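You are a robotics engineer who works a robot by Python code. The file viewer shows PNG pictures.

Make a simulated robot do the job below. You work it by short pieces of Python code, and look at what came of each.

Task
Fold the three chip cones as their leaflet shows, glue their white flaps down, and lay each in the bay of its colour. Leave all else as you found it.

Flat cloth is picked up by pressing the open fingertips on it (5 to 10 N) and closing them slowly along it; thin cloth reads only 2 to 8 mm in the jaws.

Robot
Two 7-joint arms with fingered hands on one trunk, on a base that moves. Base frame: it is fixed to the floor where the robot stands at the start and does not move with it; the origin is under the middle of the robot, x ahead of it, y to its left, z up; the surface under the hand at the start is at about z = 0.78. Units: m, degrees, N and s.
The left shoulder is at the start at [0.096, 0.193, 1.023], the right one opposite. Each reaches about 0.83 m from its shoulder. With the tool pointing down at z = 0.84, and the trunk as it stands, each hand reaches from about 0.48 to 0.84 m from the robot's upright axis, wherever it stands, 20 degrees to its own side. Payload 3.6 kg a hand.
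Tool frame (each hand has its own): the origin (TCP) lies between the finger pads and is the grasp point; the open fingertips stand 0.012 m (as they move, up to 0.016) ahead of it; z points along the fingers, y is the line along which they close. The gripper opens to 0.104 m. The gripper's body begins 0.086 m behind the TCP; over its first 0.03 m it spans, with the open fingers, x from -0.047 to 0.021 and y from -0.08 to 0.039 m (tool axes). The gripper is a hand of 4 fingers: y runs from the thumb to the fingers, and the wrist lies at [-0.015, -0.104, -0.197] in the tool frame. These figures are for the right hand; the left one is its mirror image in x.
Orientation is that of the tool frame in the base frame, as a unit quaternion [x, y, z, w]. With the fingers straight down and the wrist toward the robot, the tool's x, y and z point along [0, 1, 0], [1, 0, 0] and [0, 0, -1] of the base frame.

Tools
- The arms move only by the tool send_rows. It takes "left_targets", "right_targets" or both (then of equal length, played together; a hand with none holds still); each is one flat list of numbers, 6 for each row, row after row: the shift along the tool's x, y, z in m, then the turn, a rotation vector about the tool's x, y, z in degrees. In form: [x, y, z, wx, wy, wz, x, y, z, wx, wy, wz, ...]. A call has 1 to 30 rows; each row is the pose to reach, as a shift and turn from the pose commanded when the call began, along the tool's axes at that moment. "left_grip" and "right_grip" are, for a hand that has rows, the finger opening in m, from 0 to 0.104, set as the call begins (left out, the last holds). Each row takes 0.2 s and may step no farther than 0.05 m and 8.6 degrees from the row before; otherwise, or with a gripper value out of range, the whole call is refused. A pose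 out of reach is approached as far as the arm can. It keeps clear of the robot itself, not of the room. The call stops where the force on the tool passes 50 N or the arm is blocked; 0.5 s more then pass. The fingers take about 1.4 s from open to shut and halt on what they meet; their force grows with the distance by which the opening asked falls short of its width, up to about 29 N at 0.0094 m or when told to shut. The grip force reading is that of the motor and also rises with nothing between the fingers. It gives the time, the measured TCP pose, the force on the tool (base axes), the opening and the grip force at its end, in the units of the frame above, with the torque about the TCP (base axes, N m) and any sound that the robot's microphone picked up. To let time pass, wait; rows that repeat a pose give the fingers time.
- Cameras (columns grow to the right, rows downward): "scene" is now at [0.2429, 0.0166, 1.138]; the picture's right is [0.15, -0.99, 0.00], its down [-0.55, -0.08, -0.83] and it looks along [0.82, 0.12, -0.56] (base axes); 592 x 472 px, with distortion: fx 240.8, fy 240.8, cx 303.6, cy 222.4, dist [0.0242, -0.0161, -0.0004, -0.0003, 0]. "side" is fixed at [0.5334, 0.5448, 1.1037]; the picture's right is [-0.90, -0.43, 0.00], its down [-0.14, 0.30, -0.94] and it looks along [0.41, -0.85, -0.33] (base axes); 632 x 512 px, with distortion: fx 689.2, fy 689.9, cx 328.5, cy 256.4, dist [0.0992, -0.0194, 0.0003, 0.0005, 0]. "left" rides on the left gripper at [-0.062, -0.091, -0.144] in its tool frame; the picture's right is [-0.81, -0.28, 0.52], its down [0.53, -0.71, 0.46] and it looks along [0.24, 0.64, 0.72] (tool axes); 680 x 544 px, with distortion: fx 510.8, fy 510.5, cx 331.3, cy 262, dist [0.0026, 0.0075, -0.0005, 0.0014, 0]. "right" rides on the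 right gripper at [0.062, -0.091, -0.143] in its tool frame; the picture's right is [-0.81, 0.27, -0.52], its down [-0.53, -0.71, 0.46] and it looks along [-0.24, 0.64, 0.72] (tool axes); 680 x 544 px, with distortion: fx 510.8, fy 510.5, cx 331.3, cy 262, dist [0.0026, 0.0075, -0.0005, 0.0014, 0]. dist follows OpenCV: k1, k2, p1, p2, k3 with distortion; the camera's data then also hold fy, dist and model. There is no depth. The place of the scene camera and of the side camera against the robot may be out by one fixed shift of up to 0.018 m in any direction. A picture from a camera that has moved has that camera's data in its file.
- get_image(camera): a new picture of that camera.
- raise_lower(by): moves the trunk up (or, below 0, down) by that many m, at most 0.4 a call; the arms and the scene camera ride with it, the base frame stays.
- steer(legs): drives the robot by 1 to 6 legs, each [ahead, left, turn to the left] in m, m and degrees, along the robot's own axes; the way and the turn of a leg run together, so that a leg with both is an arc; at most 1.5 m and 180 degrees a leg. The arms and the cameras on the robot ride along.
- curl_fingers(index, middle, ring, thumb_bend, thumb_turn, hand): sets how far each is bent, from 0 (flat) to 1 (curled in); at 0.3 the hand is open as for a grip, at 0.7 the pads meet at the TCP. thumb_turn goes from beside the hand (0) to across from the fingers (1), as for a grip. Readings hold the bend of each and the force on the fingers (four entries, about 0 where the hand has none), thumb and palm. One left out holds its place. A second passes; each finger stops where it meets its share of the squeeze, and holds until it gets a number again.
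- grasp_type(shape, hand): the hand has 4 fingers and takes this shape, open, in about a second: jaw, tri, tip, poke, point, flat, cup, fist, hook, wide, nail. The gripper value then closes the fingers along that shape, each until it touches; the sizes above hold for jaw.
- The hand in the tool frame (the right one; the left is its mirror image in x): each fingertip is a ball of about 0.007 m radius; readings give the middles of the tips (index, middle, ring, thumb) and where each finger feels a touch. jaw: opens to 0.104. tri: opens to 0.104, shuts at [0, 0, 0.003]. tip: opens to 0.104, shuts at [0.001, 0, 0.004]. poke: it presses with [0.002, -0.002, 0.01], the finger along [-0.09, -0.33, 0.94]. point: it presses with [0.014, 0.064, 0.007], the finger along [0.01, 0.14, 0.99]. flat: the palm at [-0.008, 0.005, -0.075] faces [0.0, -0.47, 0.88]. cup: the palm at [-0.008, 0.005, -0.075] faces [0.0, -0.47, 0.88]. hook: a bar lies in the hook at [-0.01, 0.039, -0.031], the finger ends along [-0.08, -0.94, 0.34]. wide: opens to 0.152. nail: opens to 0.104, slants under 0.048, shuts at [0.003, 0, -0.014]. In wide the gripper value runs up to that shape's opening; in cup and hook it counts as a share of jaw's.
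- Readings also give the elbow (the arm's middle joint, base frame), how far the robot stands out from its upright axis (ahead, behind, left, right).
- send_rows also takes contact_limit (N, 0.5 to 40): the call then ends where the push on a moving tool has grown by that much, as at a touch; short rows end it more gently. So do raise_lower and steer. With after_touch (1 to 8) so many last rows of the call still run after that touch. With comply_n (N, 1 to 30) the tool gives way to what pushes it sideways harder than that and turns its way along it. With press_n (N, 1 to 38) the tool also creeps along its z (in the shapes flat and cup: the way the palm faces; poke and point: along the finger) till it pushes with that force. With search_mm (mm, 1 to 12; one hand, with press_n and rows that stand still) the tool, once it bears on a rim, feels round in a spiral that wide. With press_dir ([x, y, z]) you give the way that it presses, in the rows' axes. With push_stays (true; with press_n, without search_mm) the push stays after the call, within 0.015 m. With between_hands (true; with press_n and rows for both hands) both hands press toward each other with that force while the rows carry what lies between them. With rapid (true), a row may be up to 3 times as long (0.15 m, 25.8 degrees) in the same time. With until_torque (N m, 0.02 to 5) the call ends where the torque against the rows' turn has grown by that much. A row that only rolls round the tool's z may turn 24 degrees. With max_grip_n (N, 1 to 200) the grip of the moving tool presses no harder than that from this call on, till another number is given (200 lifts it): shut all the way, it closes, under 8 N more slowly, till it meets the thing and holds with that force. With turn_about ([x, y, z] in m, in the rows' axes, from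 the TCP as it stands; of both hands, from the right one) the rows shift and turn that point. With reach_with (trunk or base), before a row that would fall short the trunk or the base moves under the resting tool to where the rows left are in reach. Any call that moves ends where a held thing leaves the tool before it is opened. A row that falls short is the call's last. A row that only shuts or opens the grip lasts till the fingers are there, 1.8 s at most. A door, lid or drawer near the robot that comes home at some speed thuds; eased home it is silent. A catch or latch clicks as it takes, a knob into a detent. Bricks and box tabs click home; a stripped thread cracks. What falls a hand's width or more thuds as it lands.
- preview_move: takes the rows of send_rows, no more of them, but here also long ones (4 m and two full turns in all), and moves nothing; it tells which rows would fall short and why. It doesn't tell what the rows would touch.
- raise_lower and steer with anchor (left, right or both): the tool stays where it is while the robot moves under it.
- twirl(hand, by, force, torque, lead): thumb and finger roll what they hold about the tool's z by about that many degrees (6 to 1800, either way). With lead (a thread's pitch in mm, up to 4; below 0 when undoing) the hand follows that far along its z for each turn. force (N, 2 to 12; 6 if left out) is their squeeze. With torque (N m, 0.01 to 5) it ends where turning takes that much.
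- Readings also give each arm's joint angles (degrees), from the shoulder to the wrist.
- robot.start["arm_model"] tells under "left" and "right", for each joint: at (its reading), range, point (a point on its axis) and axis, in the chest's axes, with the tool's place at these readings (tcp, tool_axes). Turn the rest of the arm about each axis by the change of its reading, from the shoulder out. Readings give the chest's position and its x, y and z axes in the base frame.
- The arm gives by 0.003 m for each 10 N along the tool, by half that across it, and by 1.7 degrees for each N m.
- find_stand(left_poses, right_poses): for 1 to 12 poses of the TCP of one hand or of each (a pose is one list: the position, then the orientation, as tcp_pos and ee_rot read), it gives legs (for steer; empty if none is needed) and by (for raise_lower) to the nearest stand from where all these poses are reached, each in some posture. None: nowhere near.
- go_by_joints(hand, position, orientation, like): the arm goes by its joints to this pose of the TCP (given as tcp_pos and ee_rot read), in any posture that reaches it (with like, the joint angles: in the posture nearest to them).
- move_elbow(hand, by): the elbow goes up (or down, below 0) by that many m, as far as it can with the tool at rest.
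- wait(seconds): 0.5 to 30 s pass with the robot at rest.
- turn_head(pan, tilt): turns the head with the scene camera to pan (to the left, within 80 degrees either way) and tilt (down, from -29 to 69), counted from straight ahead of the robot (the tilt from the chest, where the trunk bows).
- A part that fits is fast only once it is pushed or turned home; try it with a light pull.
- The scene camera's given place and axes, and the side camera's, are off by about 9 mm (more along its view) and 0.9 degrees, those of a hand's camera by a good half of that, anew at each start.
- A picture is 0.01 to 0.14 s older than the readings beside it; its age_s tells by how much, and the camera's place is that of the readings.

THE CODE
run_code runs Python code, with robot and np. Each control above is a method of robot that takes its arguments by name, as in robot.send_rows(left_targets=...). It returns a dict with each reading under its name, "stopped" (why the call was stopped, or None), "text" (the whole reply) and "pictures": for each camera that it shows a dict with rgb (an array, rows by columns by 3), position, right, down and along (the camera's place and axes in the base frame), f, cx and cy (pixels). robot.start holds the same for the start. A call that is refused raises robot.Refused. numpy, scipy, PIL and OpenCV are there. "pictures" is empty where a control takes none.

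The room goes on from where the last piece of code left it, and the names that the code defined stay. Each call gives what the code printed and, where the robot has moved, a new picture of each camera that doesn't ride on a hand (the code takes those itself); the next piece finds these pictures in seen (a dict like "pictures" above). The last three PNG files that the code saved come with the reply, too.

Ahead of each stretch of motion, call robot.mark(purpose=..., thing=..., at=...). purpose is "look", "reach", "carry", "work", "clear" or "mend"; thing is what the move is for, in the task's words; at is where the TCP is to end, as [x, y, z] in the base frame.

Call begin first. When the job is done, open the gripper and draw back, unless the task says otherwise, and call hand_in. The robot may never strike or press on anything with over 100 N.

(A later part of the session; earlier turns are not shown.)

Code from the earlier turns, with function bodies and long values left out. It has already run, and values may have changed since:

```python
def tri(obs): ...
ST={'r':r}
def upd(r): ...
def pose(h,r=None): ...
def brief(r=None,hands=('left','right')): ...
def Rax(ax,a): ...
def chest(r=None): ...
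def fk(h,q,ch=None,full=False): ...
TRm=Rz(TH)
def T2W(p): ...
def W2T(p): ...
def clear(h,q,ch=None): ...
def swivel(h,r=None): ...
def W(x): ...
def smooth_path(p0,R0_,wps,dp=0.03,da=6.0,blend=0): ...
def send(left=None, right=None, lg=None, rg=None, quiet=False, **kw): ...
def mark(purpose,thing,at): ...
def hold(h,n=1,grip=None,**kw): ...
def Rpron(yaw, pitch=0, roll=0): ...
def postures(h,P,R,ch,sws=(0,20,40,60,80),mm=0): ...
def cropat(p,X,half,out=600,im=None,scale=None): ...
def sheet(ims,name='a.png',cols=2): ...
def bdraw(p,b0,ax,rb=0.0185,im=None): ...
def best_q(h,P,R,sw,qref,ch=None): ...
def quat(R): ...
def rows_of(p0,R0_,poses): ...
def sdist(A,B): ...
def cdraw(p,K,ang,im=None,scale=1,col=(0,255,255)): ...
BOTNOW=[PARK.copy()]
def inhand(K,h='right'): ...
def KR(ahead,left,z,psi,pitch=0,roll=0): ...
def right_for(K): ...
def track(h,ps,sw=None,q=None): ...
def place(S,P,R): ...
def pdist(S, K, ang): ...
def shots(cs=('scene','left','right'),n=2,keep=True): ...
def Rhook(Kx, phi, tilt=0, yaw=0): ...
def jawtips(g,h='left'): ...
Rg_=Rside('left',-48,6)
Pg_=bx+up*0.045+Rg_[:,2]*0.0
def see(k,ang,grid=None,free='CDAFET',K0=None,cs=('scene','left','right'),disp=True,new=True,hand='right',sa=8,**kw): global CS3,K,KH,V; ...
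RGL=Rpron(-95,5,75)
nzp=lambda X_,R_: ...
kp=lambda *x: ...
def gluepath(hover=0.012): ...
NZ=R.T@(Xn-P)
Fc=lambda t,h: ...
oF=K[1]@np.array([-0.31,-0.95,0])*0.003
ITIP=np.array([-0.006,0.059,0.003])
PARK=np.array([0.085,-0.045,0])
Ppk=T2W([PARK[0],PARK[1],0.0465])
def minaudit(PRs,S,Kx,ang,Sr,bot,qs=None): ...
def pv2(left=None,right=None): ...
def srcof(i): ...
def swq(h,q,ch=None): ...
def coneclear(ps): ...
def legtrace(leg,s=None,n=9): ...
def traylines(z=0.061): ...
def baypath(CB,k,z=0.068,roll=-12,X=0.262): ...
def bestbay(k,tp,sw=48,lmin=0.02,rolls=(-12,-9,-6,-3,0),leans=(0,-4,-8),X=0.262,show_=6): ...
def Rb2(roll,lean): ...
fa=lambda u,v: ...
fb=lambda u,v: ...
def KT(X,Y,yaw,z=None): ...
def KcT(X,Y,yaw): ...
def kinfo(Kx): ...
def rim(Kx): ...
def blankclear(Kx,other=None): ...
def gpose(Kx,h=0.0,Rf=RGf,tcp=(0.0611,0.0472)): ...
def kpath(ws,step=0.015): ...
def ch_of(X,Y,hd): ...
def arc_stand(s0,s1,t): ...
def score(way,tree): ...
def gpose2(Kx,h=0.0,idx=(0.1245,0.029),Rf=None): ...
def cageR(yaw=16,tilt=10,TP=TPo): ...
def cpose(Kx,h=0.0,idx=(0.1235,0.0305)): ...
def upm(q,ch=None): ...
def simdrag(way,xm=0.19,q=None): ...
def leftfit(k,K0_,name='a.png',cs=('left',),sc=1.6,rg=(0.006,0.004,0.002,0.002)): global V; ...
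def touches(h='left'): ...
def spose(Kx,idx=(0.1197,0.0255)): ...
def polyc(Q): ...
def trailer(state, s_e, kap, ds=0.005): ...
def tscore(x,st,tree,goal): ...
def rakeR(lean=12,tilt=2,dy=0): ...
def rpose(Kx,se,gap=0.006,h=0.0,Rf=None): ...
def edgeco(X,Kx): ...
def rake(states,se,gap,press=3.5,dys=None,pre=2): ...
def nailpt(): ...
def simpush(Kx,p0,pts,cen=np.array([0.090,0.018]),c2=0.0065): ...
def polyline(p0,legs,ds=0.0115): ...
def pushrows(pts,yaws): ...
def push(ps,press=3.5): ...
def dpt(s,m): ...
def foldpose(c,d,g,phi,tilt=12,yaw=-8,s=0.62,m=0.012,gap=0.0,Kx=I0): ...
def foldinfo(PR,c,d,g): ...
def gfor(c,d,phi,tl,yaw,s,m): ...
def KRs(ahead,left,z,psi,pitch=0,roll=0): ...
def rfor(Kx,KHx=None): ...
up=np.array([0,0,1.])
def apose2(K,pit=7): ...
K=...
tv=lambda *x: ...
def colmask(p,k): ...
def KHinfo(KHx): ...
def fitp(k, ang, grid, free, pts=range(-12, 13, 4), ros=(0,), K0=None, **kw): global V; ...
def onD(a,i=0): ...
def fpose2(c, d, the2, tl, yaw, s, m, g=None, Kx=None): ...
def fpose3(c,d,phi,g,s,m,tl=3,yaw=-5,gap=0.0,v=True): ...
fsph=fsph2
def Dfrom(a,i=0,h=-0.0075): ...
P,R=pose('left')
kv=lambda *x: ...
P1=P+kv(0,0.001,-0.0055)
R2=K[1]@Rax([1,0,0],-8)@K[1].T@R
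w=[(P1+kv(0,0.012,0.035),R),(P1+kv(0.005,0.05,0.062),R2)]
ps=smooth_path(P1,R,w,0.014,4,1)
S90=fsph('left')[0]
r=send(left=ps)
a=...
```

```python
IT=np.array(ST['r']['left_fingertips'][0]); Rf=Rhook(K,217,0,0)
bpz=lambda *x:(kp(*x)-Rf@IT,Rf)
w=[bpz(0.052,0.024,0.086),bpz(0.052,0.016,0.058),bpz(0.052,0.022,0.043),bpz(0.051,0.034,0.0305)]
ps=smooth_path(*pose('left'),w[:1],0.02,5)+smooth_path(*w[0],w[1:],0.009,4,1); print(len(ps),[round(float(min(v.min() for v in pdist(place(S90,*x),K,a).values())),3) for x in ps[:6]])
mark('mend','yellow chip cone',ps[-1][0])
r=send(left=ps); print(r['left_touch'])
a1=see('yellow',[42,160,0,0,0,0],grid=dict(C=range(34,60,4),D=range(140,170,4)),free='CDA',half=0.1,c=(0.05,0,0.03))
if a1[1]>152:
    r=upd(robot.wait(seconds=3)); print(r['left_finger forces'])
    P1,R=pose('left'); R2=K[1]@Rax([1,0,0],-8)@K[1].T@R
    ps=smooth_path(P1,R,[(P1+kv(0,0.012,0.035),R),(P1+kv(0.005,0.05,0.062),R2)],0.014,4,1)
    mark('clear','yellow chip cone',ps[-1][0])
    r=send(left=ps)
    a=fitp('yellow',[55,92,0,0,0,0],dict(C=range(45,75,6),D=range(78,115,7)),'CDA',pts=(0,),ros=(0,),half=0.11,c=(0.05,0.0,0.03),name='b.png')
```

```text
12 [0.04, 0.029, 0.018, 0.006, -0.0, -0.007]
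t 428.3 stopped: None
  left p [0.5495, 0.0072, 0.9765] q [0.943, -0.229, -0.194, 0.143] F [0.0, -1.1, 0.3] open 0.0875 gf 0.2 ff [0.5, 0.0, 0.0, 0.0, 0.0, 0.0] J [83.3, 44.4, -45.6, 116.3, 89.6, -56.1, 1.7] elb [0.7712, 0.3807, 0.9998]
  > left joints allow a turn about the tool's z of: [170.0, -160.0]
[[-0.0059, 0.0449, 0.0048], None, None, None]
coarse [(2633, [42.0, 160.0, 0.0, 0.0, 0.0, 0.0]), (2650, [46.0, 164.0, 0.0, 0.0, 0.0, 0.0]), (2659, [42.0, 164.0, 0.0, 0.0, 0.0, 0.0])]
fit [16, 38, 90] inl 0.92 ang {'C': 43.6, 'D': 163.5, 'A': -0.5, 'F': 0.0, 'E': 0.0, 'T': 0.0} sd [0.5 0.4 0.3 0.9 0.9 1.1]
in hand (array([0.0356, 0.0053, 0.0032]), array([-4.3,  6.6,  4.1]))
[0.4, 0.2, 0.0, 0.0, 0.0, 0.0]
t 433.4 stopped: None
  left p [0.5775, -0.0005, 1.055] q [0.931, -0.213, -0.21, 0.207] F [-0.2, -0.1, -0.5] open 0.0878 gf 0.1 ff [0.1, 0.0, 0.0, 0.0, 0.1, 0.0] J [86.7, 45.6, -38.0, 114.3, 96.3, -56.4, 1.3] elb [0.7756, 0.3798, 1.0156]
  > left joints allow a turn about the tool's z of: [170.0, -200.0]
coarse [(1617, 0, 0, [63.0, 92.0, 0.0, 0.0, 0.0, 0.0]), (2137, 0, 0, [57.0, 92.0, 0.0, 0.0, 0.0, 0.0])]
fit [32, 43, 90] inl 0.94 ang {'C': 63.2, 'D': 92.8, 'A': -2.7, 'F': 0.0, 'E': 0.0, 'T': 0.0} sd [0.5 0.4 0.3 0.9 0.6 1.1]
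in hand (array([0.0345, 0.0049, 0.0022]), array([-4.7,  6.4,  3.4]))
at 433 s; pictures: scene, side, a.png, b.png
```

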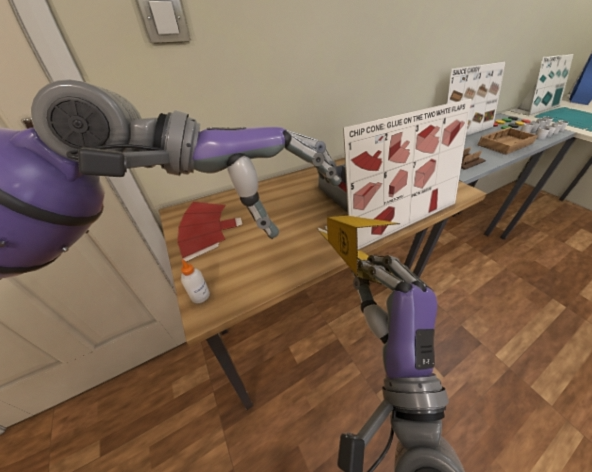

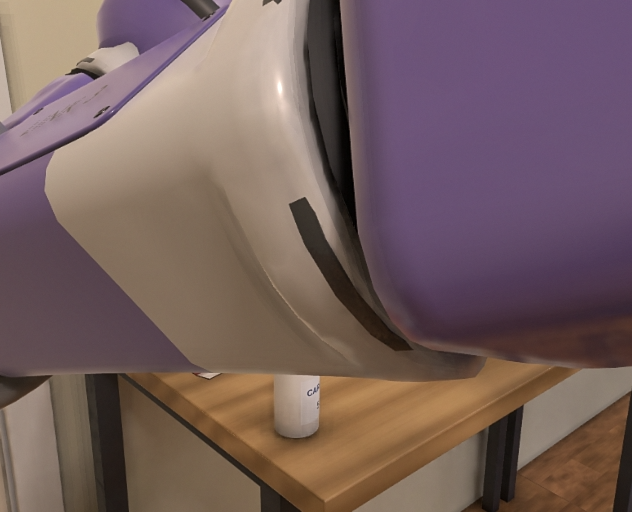

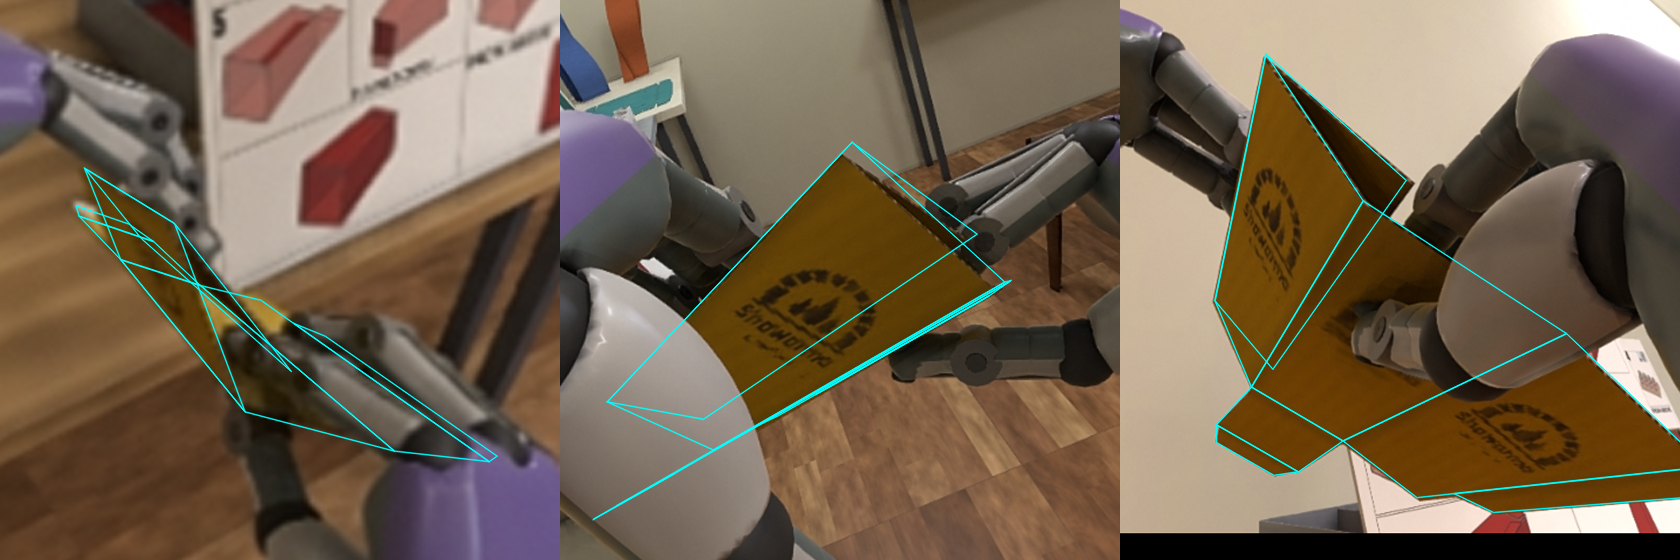

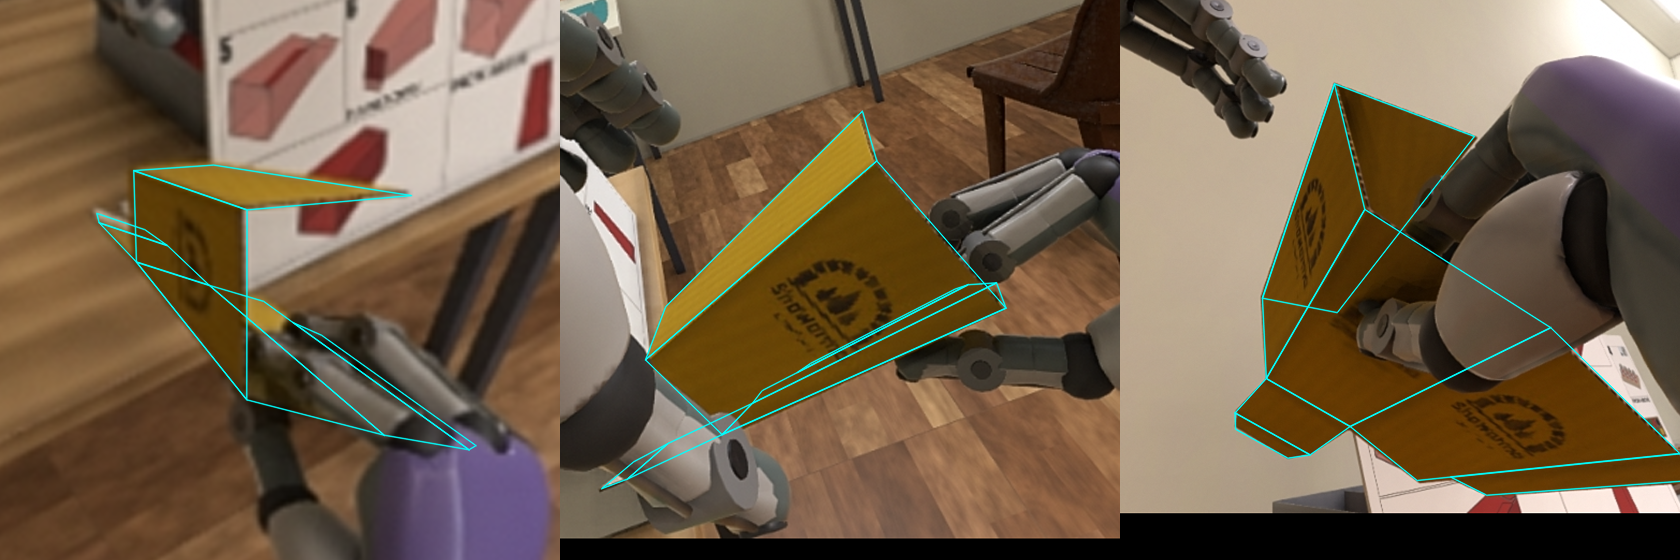

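```python
AY=a.copy(); AY[2]=0
Pg_=Ppk.copy(); Ppre=Pg_-Rg_[:,2]*0.06+up*0.008; ql=np.array(ST['r']['left_joint angles']); Sr=place(fsph('right')[0],*pose('right'))
def jcheck(q1,S,Kx,an,bot,q0=None,h='left'):
    q0=np.array(ST['r'][h+'_joint angles']) if q0 is None else q0; qs=[q0+(q1-q0)*t for t in np.linspace(0,1,25)]; PRs=[fk(h,q) for q in qs]; X=np.array([p for p,_ in PRs]); d=X[-1]-X[0]; t=np.clip((X-X[0])@d/(d@d),0,1)
    return minaudit(PRs,S,Kx,an,place(fsph('right')[0],*pose('right')),bot,qs),'dev %.3f sink %.3f'%(np.linalg.norm(X-X[0]-t[:,None]*d,axis=1).max(),min(X[0,2],X[-1,2])-X[:,2].min())
for sw in (22,35,50):
    qpre=best_q('left',Ppre,Rg_,sw,np.array([13,17,-14,117,112,48,-15])); print(sw,qpre.round(),jcheck(qpre,S90,K,AY,PARK))
KG=KR(0.42,-0.06,0.925,65,0,-6); PRr=right_for(KG)
psR=smooth_path(*pose('right'),[PRr],0.02,6); tr=track('right',psR); print(len(psR),[q.round() for q,e in tr[::3]],tr[-1],clear('right',tr[-1][0])); pv2(right=psR)
print(postures('right',*PRr,chest(),(0,20,40)))
```

```text
22 [  2.  16.  -6. 126. 114.  40. -17.] ({'table': 0.042, 'wall': 0.373, 'leaf': 0.242, 'tray': 0.356, 'bottle': -0.007, 'cone': 0.025, 'right': 0.057}, 'dev 0.052 sink 0.000')
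35 [  4.  27. -13. 126. 114.  51. -10.] ({'table': 0.042, 'wall': 0.373, 'leaf': 0.235, 'tray': 0.349, 'bottle': -0.008, 'cone': 0.031, 'right': 0.06}, 'dev 0.053 sink 0.000')
50 [  8.  39. -24. 126. 116.  63.  -3.] ({'table': 0.042, 'wall': 0.371, 'leaf': 0.231, 'tray': 0.343, 'bottle': -0.009, 'cone': 0.037, 'right': 0.063}, 'dev 0.055 sink 0.000')
11 [array([ 15.,  17., -24., 127.,  61.,  20., -31.]), array([ 28.,  36., -38., 118.,  48.,  38.,  -8.]), array([ 41.,  43., -49., 108.,  34.,  50.,   8.]), array([ 52.,  44., -57.,  96.,  21.,  63.,  20.])] (array([ 55.8791,  42.7776, -59.3855,  92.5899,  17.0302,  66.7775,  23.4363]), np.float64(6.9302169538209445e-06)) {'table': 0.193, 'wall': 0.652, 'leaf': 0.257, 'tray': 0.389, 'leg': 0.3, 'bottle': 0.321}
every row is in reach
right fingertips at the last pose, as now bent (base frame): [[0.504, 0.021, 0.928], [0.507, 0.004, 0.931], [0.508, -0.013, 0.932], [0.506, 0.014, 0.919]]
[(0, [33, 0, 4, 93, 132, -82, -105], 23), (0, [33, 0, 4, 93, -48, 82, 75], 23), (20, [33, 14, -11, 93, 148, -72, -117], 16), (20, [33, 14, -11, 93, -32, 72, 63], 37), (40, [38, 27, -27, 93, -14, 66, 48], 49)]
at 433 s; pictures: scene, side
```

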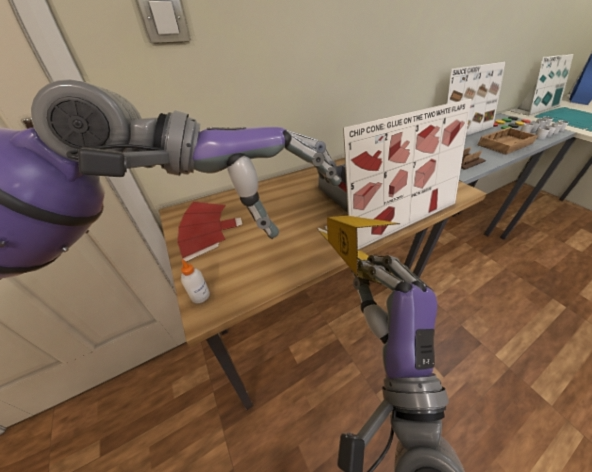

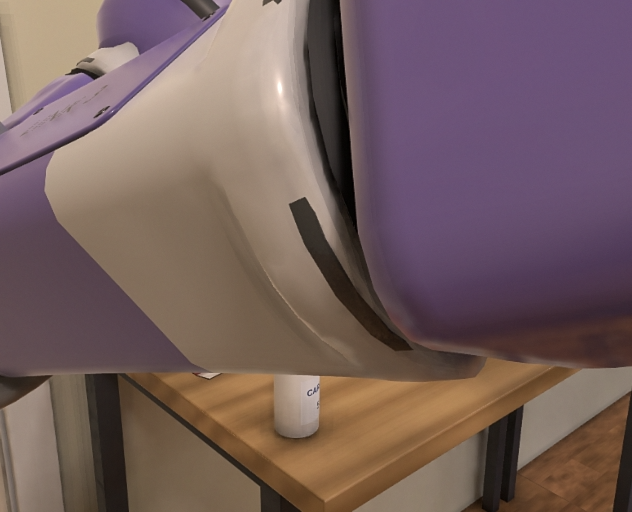

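```python
for back,h,sy in ((0.09,0.01,0),(0.10,0.03,0),(0.11,0.04,0),(0.10,0.06,0),(0.08,0.09,0),(0.10,0.03,0.02),(0.10,0.03,-0.02)):
    Pp=Pg_-Rg_[:,2]*back+up*h+Rg_[:,1]*sy
    for sw in (30,):
        qp=best_q('left',Pp,Rg_,sw,np.array([13,17,-14,117,112,48,-15]))
        if qp is None: print(back,h,sy,None); continue
        ps=smooth_path(Pp,Rg_,[(Pg_-Rg_[:,2]*0.035+up*0.004,Rg_),(Pg_,Rg_)],0.015,5,1)
        print(back,h,sy,qp.round(),*jcheck(qp,S90,K,AY,PARK),minaudit(ps,fsph('left',jawtips(0.07))[0],None,None,None,PARK))
```

```text
0.09 0.01 0 [ -5.  20.  -6. 130. 111.  43. -11.] {'table': 0.057, 'wall': 0.391, 'leaf': 0.239, 'tray': 0.359, 'bottle': -0.006, 'cone': 0.03, 'right': 0.055} dev 0.043 sink 0.000 {'table': 0.011, 'wall': 0.352, 'leaf': 0.379, 'tray': 0.429, 'bottle': 0.016}
0.1 0.03 0 [ -7.  19.  -4. 135. 115.  42. -16.] {'table': 0.079, 'wall': 0.399, 'leaf': 0.243, 'tray': 0.377, 'bottle': 0.005, 'cone': 0.031, 'right': 0.057} dev 0.046 sink 0.000 {'table': 0.011, 'wall': 0.352, 'leaf': 0.379, 'tray': 0.429, 'bottle': 0.016}
0.11 0.04 0 [-10.  18.  -2. 138. 116.  41. -18.] {'table': 0.091, 'wall': 0.406, 'leaf': 0.244, 'tray': 0.377, 'bottle': 0.018, 'cone': 0.032, 'right': 0.059} dev 0.050 sink 0.000 {'table': 0.011, 'wall': 0.352, 'leaf': 0.379, 'tray': 0.429, 'bottle': 0.016}
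0.1 0.06 0 [ -7.  20.  -3. 141. 122.  44. -24.] {'table': 0.104, 'wall': 0.402, 'leaf': 0.245, 'tray': 0.377, 'bottle': 0.034, 'cone': 0.034, 'right': 0.063} dev 0.054 sink 0.000 {'table': 0.011, 'wall': 0.352, 'leaf': 0.379, 'tray': 0.429, 'bottle': 0.016}
0.08 0.09 0 None
0.1 0.03 0.02 [ -7.  15.   3. 134. 120.  35. -21.] {'table': 0.078, 'wall': 0.384, 'leaf': 0.245, 'tray': 0.377, 'bottle': 0.009, 'cone': 0.034, 'right': 0.064} dev 0.047 sink 0.000 {'table': 0.011, 'wall': 0.352, 'leaf': 0.379, 'tray': 0.429, 'bottle': 0.016}
0.1 0.03 -0.02 [ -6.  25. -12. 136. 111.  51. -13.] {'table': 0.072, 'wall': 0.41, 'leaf': 0.241, 'tray': 0.37, 'bottle': 0.016, 'cone': 0.029, 'right': 0.052} dev 0.045 sink 0.000 {'table': 0.011, 'wall': 0.352, 'leaf': 0.379, 'tray': 0.429, 'bottle': 0.016}
at 433 s; pictures: none, as the robot has not moved
```

```python
best=None
for back,h,pt in ((0.09,0.06,0),(0.09,0.06,10),(0.085,0.065,15),(0.095,0.065,15),(0.095,0.07,20)):
    Rp=Rax(np.cross(up,Rg_[:,2])/np.linalg.norm(np.cross(up,Rg_[:,2])),pt)@Rg_; Pp=Pg_-Rg_[:,2]*back+up*h
    qp=best_q('left',Pp,Rp,30,np.array([13,17,-14,117,112,48,-15]))
    if qp is None: continue
    m,t=jcheck(qp,S90,K,AY,PARK); print(back,h,pt,qp.round(),m,t)
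    if qp[3]<140 and m['bottle']>0.028 and m['cone']>0.025 and best is None: best=(Pp,Rp,qp)
if best:
    Pp,Rp,qp=best; mark('reach','glue bottle',Pg_)
    r=upd(robot.go_by_joints(hand='left',position=W(Pp),orientation=quat(Rp),like=qp.round(1).tolist())); brief(r,('left',))
    V=shots(('side','scene','left')); b0=T2W([PARK[0],PARK[1],0.001])
    CRb={q:cropat(V[q],b0+up*0.06,0.08,600) for q in ('side','scene','left')}
    sheet([bdraw(c,b0,up,im=c['rgb'].copy()) for c in CRb.values()],'a.png',3)
```

```text
0.09 0.06 0 [ -4.  21.  -4. 140. 123.  46. -24.] {'table': 0.099, 'wall': 0.396, 'leaf': 0.245, 'tray': 0.377, 'bottle': 0.03, 'cone': 0.033, 'right': 0.065} dev 0.052 sink 0.000
t 437.2 stopped: None
  left p [0.7481, 0.1901, 0.8955] q [0.422, 0.612, -0.379, 0.551] F [0.2, 0.3, 0.1] open 0.0878 gf 0.0 ff [0.0, 0.0, 0.1, 0.0, 0.1, 0.0] J [5.8, 51.3, -25.6, 139.8, 121.6, 74.9, -4.2] elb [0.6524, 0.6164, 0.9288]
at 437 s; pictures: scene, side, a.png
```

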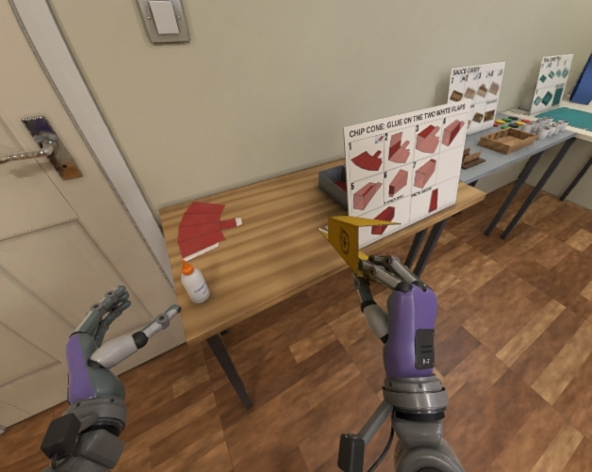

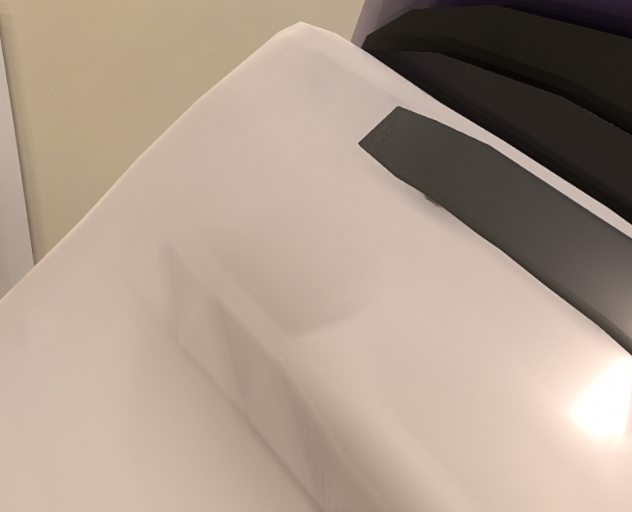

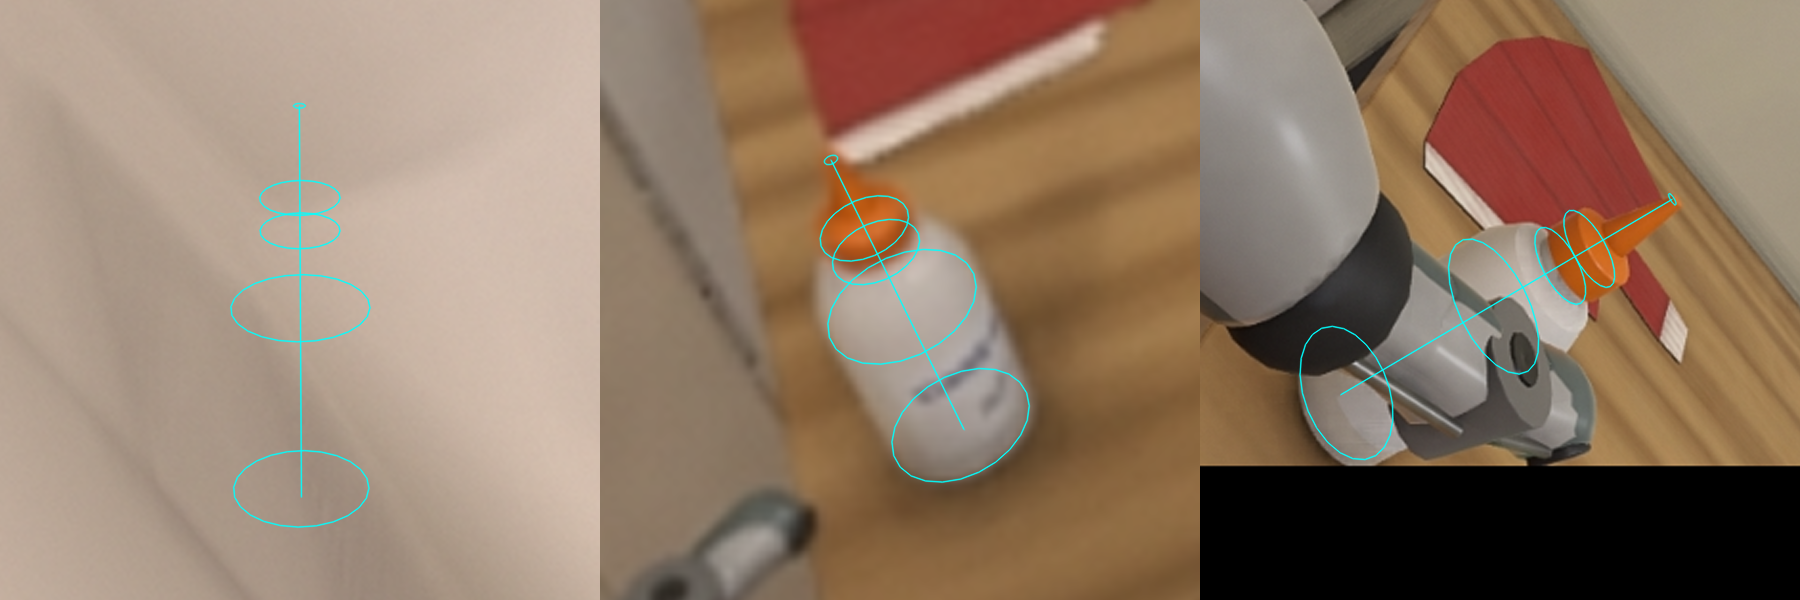

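```python
Xn,e=tri([(CRb['scene'],829-600,153),(CRb['left'],1677-1200,203)]); print(W2T(Xn),e)
bx=b0.copy(); bx[:2]=(b0[:2]+Xn[:2])/2; Pg_=bx+up*0.045
psL=smooth_path(*pose('left'),[(Pg_-Rg_[:,2]*0.04+up*0.006,Rg_),(Pg_,Rg_)],0.012,5,1); psR=smooth_path(*pose('right'),[PRr],0.02,6); print(len(psL),len(psR))
m=minaudit(psL,fsph('left',jawtips(0.068))[0],None,None,None,W2T(bx)*[1,1,0]); print(m)
if m['bottle']>0.008:
    mark('reach','glue bottle',Pg_)
    r=send(left=psL,right=psR,lg=0.068,max_grip_n=26)
    r=hold('left',1,grip=0.0,max_grip_n=5); print(r['left_fingertips'],r['left_touch'],swivel('left'))
    a=see('yellow',AY,free='CDAE',half=0.12,cs=('scene','right'))
    P,R=pose('left'); AXT=R.T@up; NZ_old=NZ.copy(); V=shots(('scene','left')); CRb={q:cropat(V[q],bx+up*0.09,0.05,600) for q in ('scene','left')}
    sheet([bdraw(c,bx,up,im=c['rgb'].copy()) for c in CRb.values()],'b.png',2); print(R.T@(bx+up*0.117-P),NZ)
```

```text
[ 0.085  -0.0458  0.1181] [np.float64(0.001), np.float64(0.001)]
11 11
{'table': 0.01, 'wall': 0.352, 'leaf': 0.379, 'tray': 0.429, 'bottle': 0.015}
t 440.4 stopped: None
  left p [0.7795, 0.1065, 0.8258] q [0.422, 0.612, -0.38, 0.551] F [-1.1, -0.2, -0.3] open 0.0692 gf 0.0 ff [0.0, 0.0, 0.0, 0.0, 0.0, 0.0] J [23.2, 37.5, -31.8, 116.3, 120.4, 64.6, -3.5] elb [0.6324, 0.5414, 0.8683]
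  right p [0.5021, 0.0142, 0.928] q [0.364, 0.566, 0.541, 0.504] F [0.0, 0.0, -0.1] open 0.0 gf 26.1 ff [15.0, 3.5, 2.3, 0.1, 20.7, 0.1] J [55.6, 42.7, -58.7, 92.8, 16.4, 66.6, 23.8] elb [0.0716, 0.0167, 0.9095]
  > left joints allow a turn about the tool's z of: [220.0, -40.0]
  > right joints allow a turn about the tool's z of: [90.0, -360.0]
t 442.3 stopped: None
  left p [0.7795, 0.1064, 0.8259] q [0.423, 0.612, -0.379, 0.551] F [0.3, 0.0, 0.3] open 0.0332 gf 4.7 ff [1.7, 0.9, 1.2, 0.1, 3.9, 0.0] J [23.2, 37.6, -31.8, 116.4, 120.4, 64.6, -3.5] elb [0.6324, 0.5414, 0.8683]
  > left joints allow a turn about the tool's z of: [220.0, -40.0]
[[-0.0056, 0.022, 0.0036], [0.0114, 0.021, 0.0023], [0.0286, 0.0198, 0.0004], [0.0003, -0.028, 0.0019]] [[-0.0062, 0.0148, 0.0033], [0.0112, 0.0148, 0.0017], [0.0282, 0.0151, 0.0017], [-0.0003, -0.0214, 0.0023]] 48
fit [47, 92] inl 0.99 ang {'C': 61.8, 'D': 93.5, 'A': -1.0, 'F': 0.0, 'E': 1.2, 'T': 0.0} sd [0.7 0.2 0.2 1.  1.4 1.1 0.6]
in hand (array([ 0.0326,  0.0049, -0.    ]), array([-4.9,  6. ,  4.9]))
[-0.0707  0.0005 -0.0077] [-0.07   -0.0008 -0.0118]
at 442 s; pictures: scene, side, a.png, b.png
```

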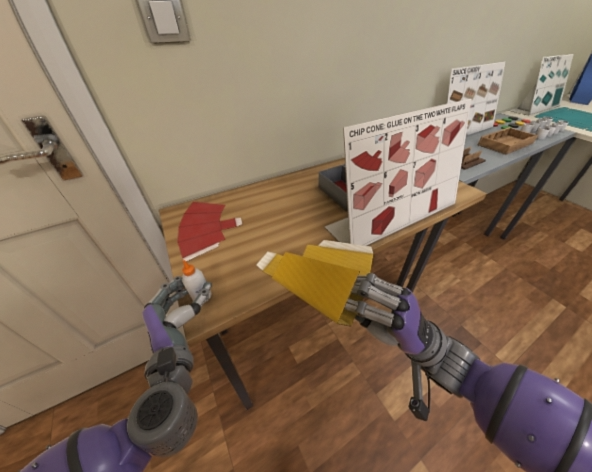

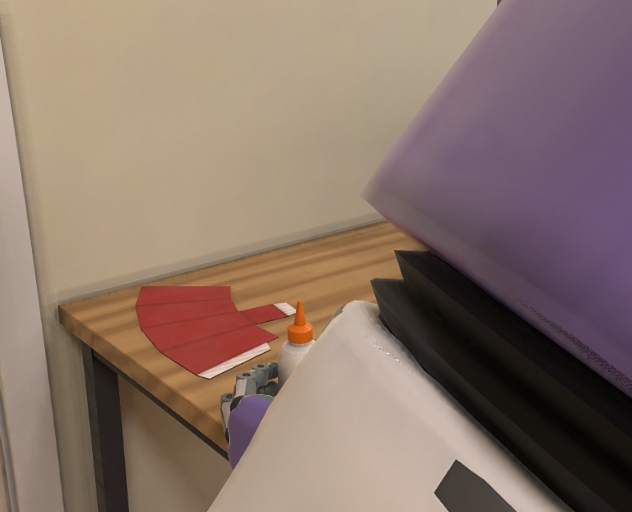

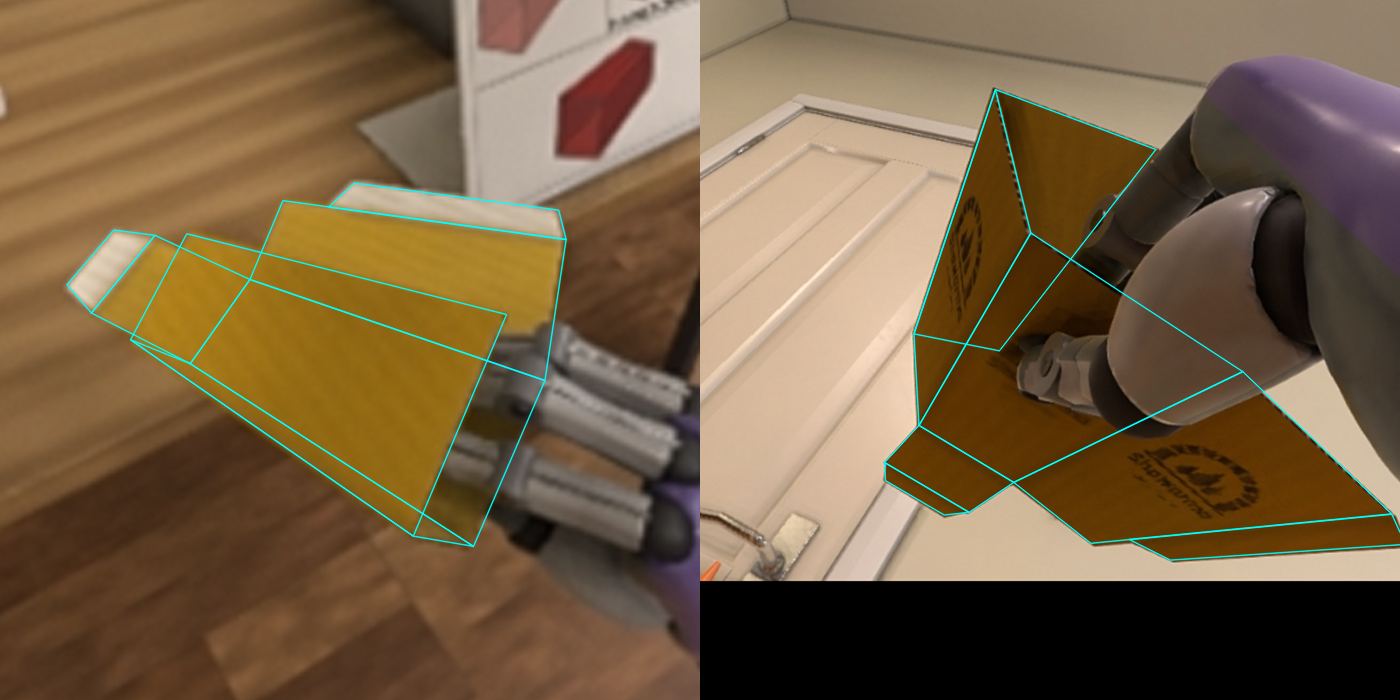

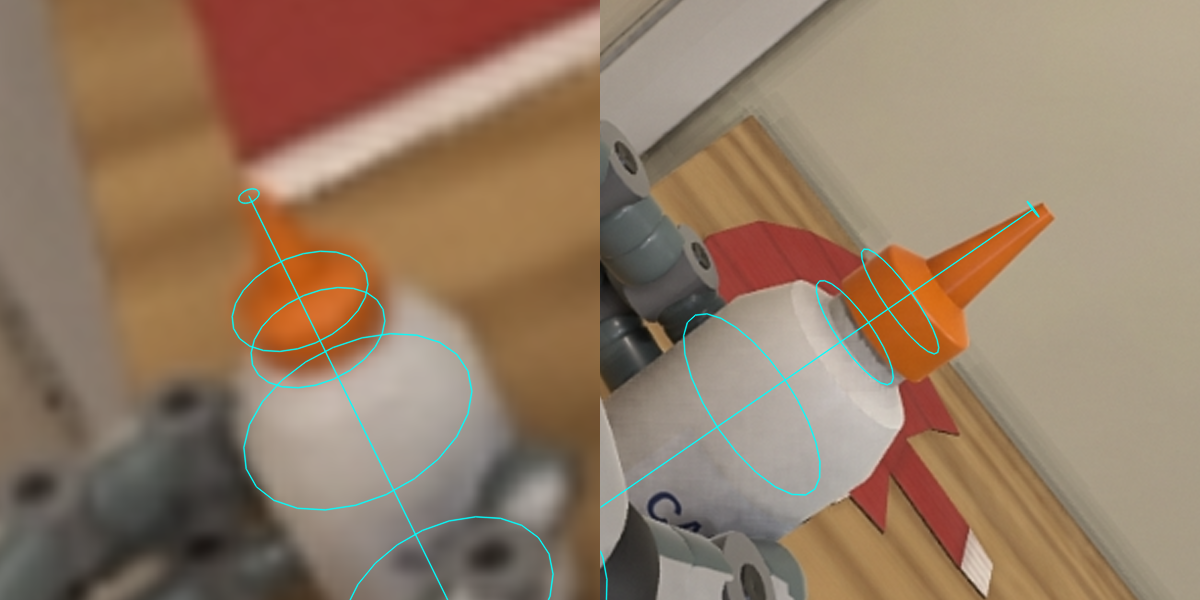

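```python
Xn,e=tri([(CRb['scene'],252,186),(CRb['left'],448,211)]); P,R=pose('left'); NZ=R.T@(Xn-P); print(NZ,e); Ppk=P.copy()+up*0.0003; PARK=W2T(bx)*[1,1,0]; BOTNOW[0]=None
Sh=fsph('left')[0]; SB=np.r_[Sh,[[*(NZ-AXT*d),rr] for d,rr in ((0.003,0.003),(0.012,0.004),(0.03,0.012),(0.045,0.019),(0.06,0.019),(0.08,0.019),(0.1,0.019))]]
Sr=place(fsph('right')[0],*pose('right')); ps=gluepath(0.012); tr=track('left',ps)
print(len(ps),minaudit(ps[2:],SB,K,a,Sr,None,[q for q,e in tr[2:]]),[q.round().astype(int).tolist() for q,e in tr[::5]],tr[-1][0].round(),max(e for q,e in tr))
ofs=kv(-0.31,-0.95,0)*0.003
wF=[nzp(Fc(0.08,0.0)+ofs,RGL),nzp(Fc(0.92,0.0)+ofs,RGL),nzp(Fc(1.0,0.008)+ofs,RGL),nzp(kp(0.15,-0.035,0.012),RGL),nzp(kp(0.1685,-0.012,0.002),RGL),nzp(kp(0.1685,0.012,0.002),RGL)]
for PR in wF: print({k:round(float(v.min()),3) for k,v in pdist(place(SB[:-7],*PR),K,a).items() if k in 'CD'},{k:round(float(v.min()),3) for k,v in pdist(place(SB[-7:],*PR),K,a).items() if k in 'CD'},round(float(sdist(place(SB,*PR),Sr)),3))
pv2(left=ps+wF[:2]+wF[-1:])
```

```text
[-0.0716 -0.0007 -0.007 ] [np.float64(0.0003), np.float64(0.0003)]
25 {'table': 0.064, 'wall': 0.371, 'leaf': 0.159, 'tray': 0.303, 'cone': 0.002, 'right': 0.063} [[24, 39, -31, 121, 123, 66, -8], [29, 48, -35, 127, 112, 59, -20], [42, 52, -42, 122, 89, 43, -23], [68, 54, -55, 114, 55, 30, -9], [97, 45, -77, 98, 22, 37, 4]] [107.  36. -88.  87.   3.  45.   0.] 3.897368248549562e-05
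{'C': 0.069, 'D': 0.03} {'C': 0.133, 'D': 0.113} 0.053
{'C': 0.06, 'D': 0.022} {'C': 0.103, 'D': 0.086} 0.076
{'C': 0.064, 'D': 0.029} {'C': 0.1, 'D': 0.082} 0.08
{'C': 0.063, 'D': 0.034} {'C': 0.066, 'D': 0.047} 0.107
{'C': 0.055, 'D': 0.034} {'C': 0.061, 'D': 0.044} 0.119
{'C': 0.047, 'D': 0.03} {'C': 0.05, 'D': 0.035} 0.117
every row is in reach
left fingertips at the last pose, as now bent (base frame): [[0.625, 0.029, 0.997], [0.629, 0.026, 1.014], [0.634, 0.025, 1.03], [0.67, 0.009, 0.99]]
at 442 s; pictures: scene, side
```

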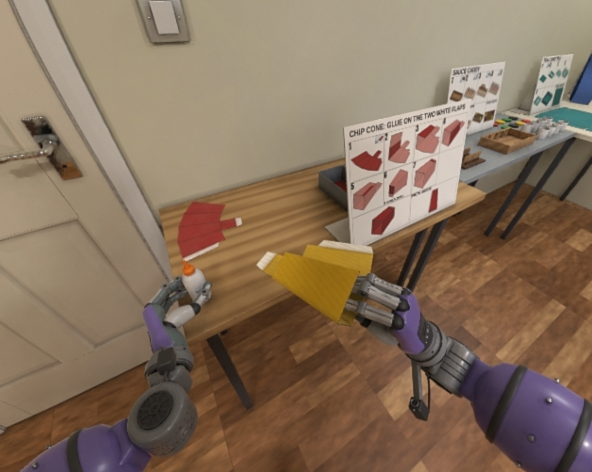

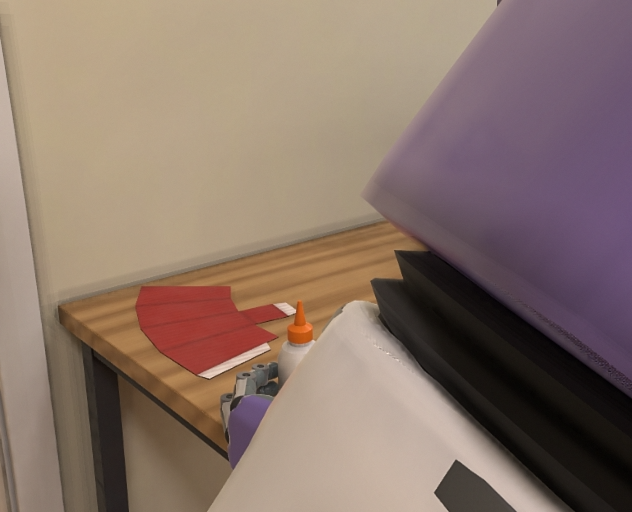

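```python
def cmin(S,PR,Kx,an):
    d=pdist(place(S,*PR),Kx,an); k=min(d,key=lambda k:d[k].min()); return k,int(d[k].argmin()),round(float(d[k].min()),3)
print([cmin(SB,x,K,a) for x in ps[12:]],len(SB))
def gluepath(hover=0.012,dz=0.02):
    P,R=pose('left'); end=nzp(kp(0.027,-0.1025,hover),RGL)
    w=[(P+up*0.05,R),(T2W([0.05,-0.10,0.18]),Rpron(-62,6,-55)),(T2W([0.015,-0.21,0.265+dz]),Rpron(-78,6,5)),(end[0]+up*0.042+TRm@np.array([0.03,0.025,0]),Rpron(-90,5,55)),end]
    return smooth_path(P,R,w,0.03,8,2)
ps=gluepath(); print(len(ps),[cmin(SB,x,K,a) for x in ps[12:]]); pv2(left=ps)
```

```text
[('T', 33, 0.041), ('T', 32, 0.049), ('D', 33, 0.049), ('D', 33, 0.046), ('D', 32, 0.044), ('E', 41, 0.043), ('T', 41, 0.029), ('T', 41, 0.015), ('T', 41, 0.006), ('T', 41, 0.005), ('T', 41, 0.004), ('T', 41, 0.002), ('T', 41, 0.006)] 58
25 [('T', 33, 0.06), ('D', 33, 0.068), ('D', 33, 0.068), ('C', 41, 0.063), ('C', 41, 0.055), ('T', 41, 0.043), ('T', 41, 0.029), ('T', 41, 0.016), ('T', 41, 0.008), ('T', 41, 0.008), ('T', 41, 0.005), ('T', 41, 0.002), ('T', 41, 0.005)]
every row is in reach
left fingertips at the last pose, as now bent (base frame): [[0.502, -0.104, 1.017], [0.506, -0.107, 1.033], [0.511, -0.107, 1.05], [0.546, -0.124, 1.01]]
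at 442 s; pictures: scene, side
```

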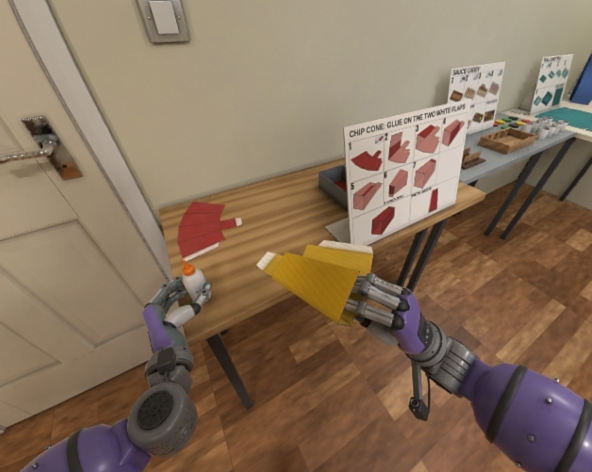

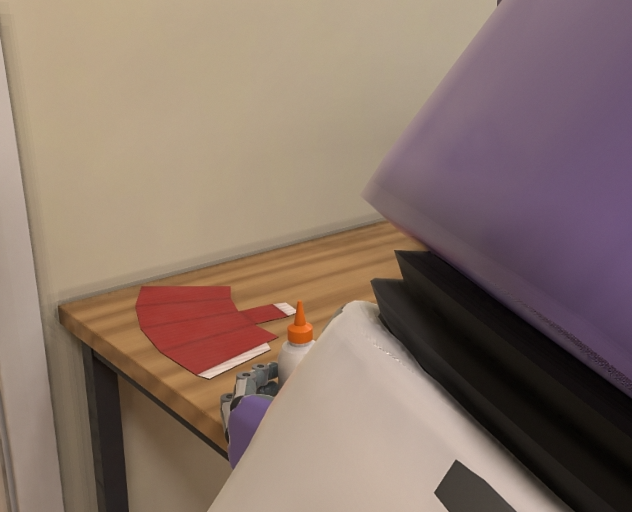

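```python
for pt in (5,10,14):
    Rq=Rpron(-95,pt,75); print(pt,cmin(SB[:-7],nzp(Fc(0.08,0.0)+ofs,Rq),K,a),(K[1].T@Rq@AXT).round(2))
RGL=Rpron(-95,12,75)
def gluepath(hover=0.012,dz=0.01):
    P,R=pose('left'); end=nzp(kp(0.027,-0.1025,hover),RGL)
    w=[(P+up*0.05,R),(T2W([0.05,-0.10,0.175]),Rpron(-62,8,-55)),(T2W([0.005,-0.21,0.265+dz]),Rpron(-78,10,5)),(end[0]+up*0.042+TRm@np.array([0.025,0.025,0]),Rpron(-90,12,55)),end]
    return smooth_path(P,R,w,0.03,8,2)
ps=gluepath(); cl=[cmin(SB,x,K,a) for x in ps[12:]]; print(len(ps),cl); t=robot.preview_move(left_targets=rows_of(*pose('left'),ps))['text']; print(t[:40])
if t.startswith('every') and min(c[2] for c in cl)>0.006:
    mark('carry','glue bottle',ps[-1][0])
    r=send(left=ps); print(r['left_fingertips'])
    a=see('yellow',a,free='CDAF',disp=False,sa=3)
    P,R=pose('left'); tipw=P+R@NZ; print('nozzle in K',(tipw-K[0])@K[1])
    CRb={q:cropat(V[q],tipw+up*0.005,0.04,700) for q in ('scene','left')}
    sheet([bdraw(c,tipw-R@AXT*0.116,R@AXT,im=cdraw(c,K,a)) for c in CRb.values()],'a.png',2)
```

```text
5 ('T', 41, 0.003) [-0.11  0.38 -0.92]
10 ('T', 41, 0.005) [-0.07  0.45 -0.89]
14 ('T', 41, 0.011) [-0.03  0.5  -0.87]
26 [('T', 33, 0.049), ('T', 33, 0.056), ('D', 33, 0.06), ('D', 33, 0.058), ('D', 33, 0.056), ('D', 32, 0.053), ('C', 41, 0.05), ('T', 41, 0.04), ('T', 41, 0.029), ('T', 41, 0.023), ('T', 41, 0.022), ('T', 41, 0.019), ('T', 41, 0.015), ('F', 51, 0.013)]
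every row is in reach
left fingertips at
t 448.0 stopped: None
  left p [0.5209, -0.117, 1.0169] q [-0.492, 0.598, -0.263, -0.576] F [-0.1, 0.1, -1.0] open 0.0321 gf 5.2 ff [2.1, 1.7, 0.8, 0.0, 5.0, 0.0] J [114.5, 34.1, -95.6, 86.0, 4.9, 43.3, 5.3] elb [0.7655, 0.2877, 1.095]
  > left joints allow a turn about the tool's z of: [110.0, -120.0]
[[-0.0056, 0.022, 0.0036], [0.0112, 0.0213, 0.0043], [0.0277, 0.0196, 0.0001], [-0.0001, -0.0268, 0.003]]
fit [47, 89] inl 0.96 ang {'C': 61.1, 'D': 93.1, 'A': 0.1, 'F': -2.2, 'E': 1.2, 'T': 0.0} sd [0.8 0.2 0.2 1.  1.4 1.5 3.6]
in hand (array([ 0.0341,  0.0053, -0.0013]), array([-4.6,  6.1,  5.1]))
nozzle in K [ 0.0296 -0.1009  0.0131]
at 448 s; pictures: scene, side, a.png
```

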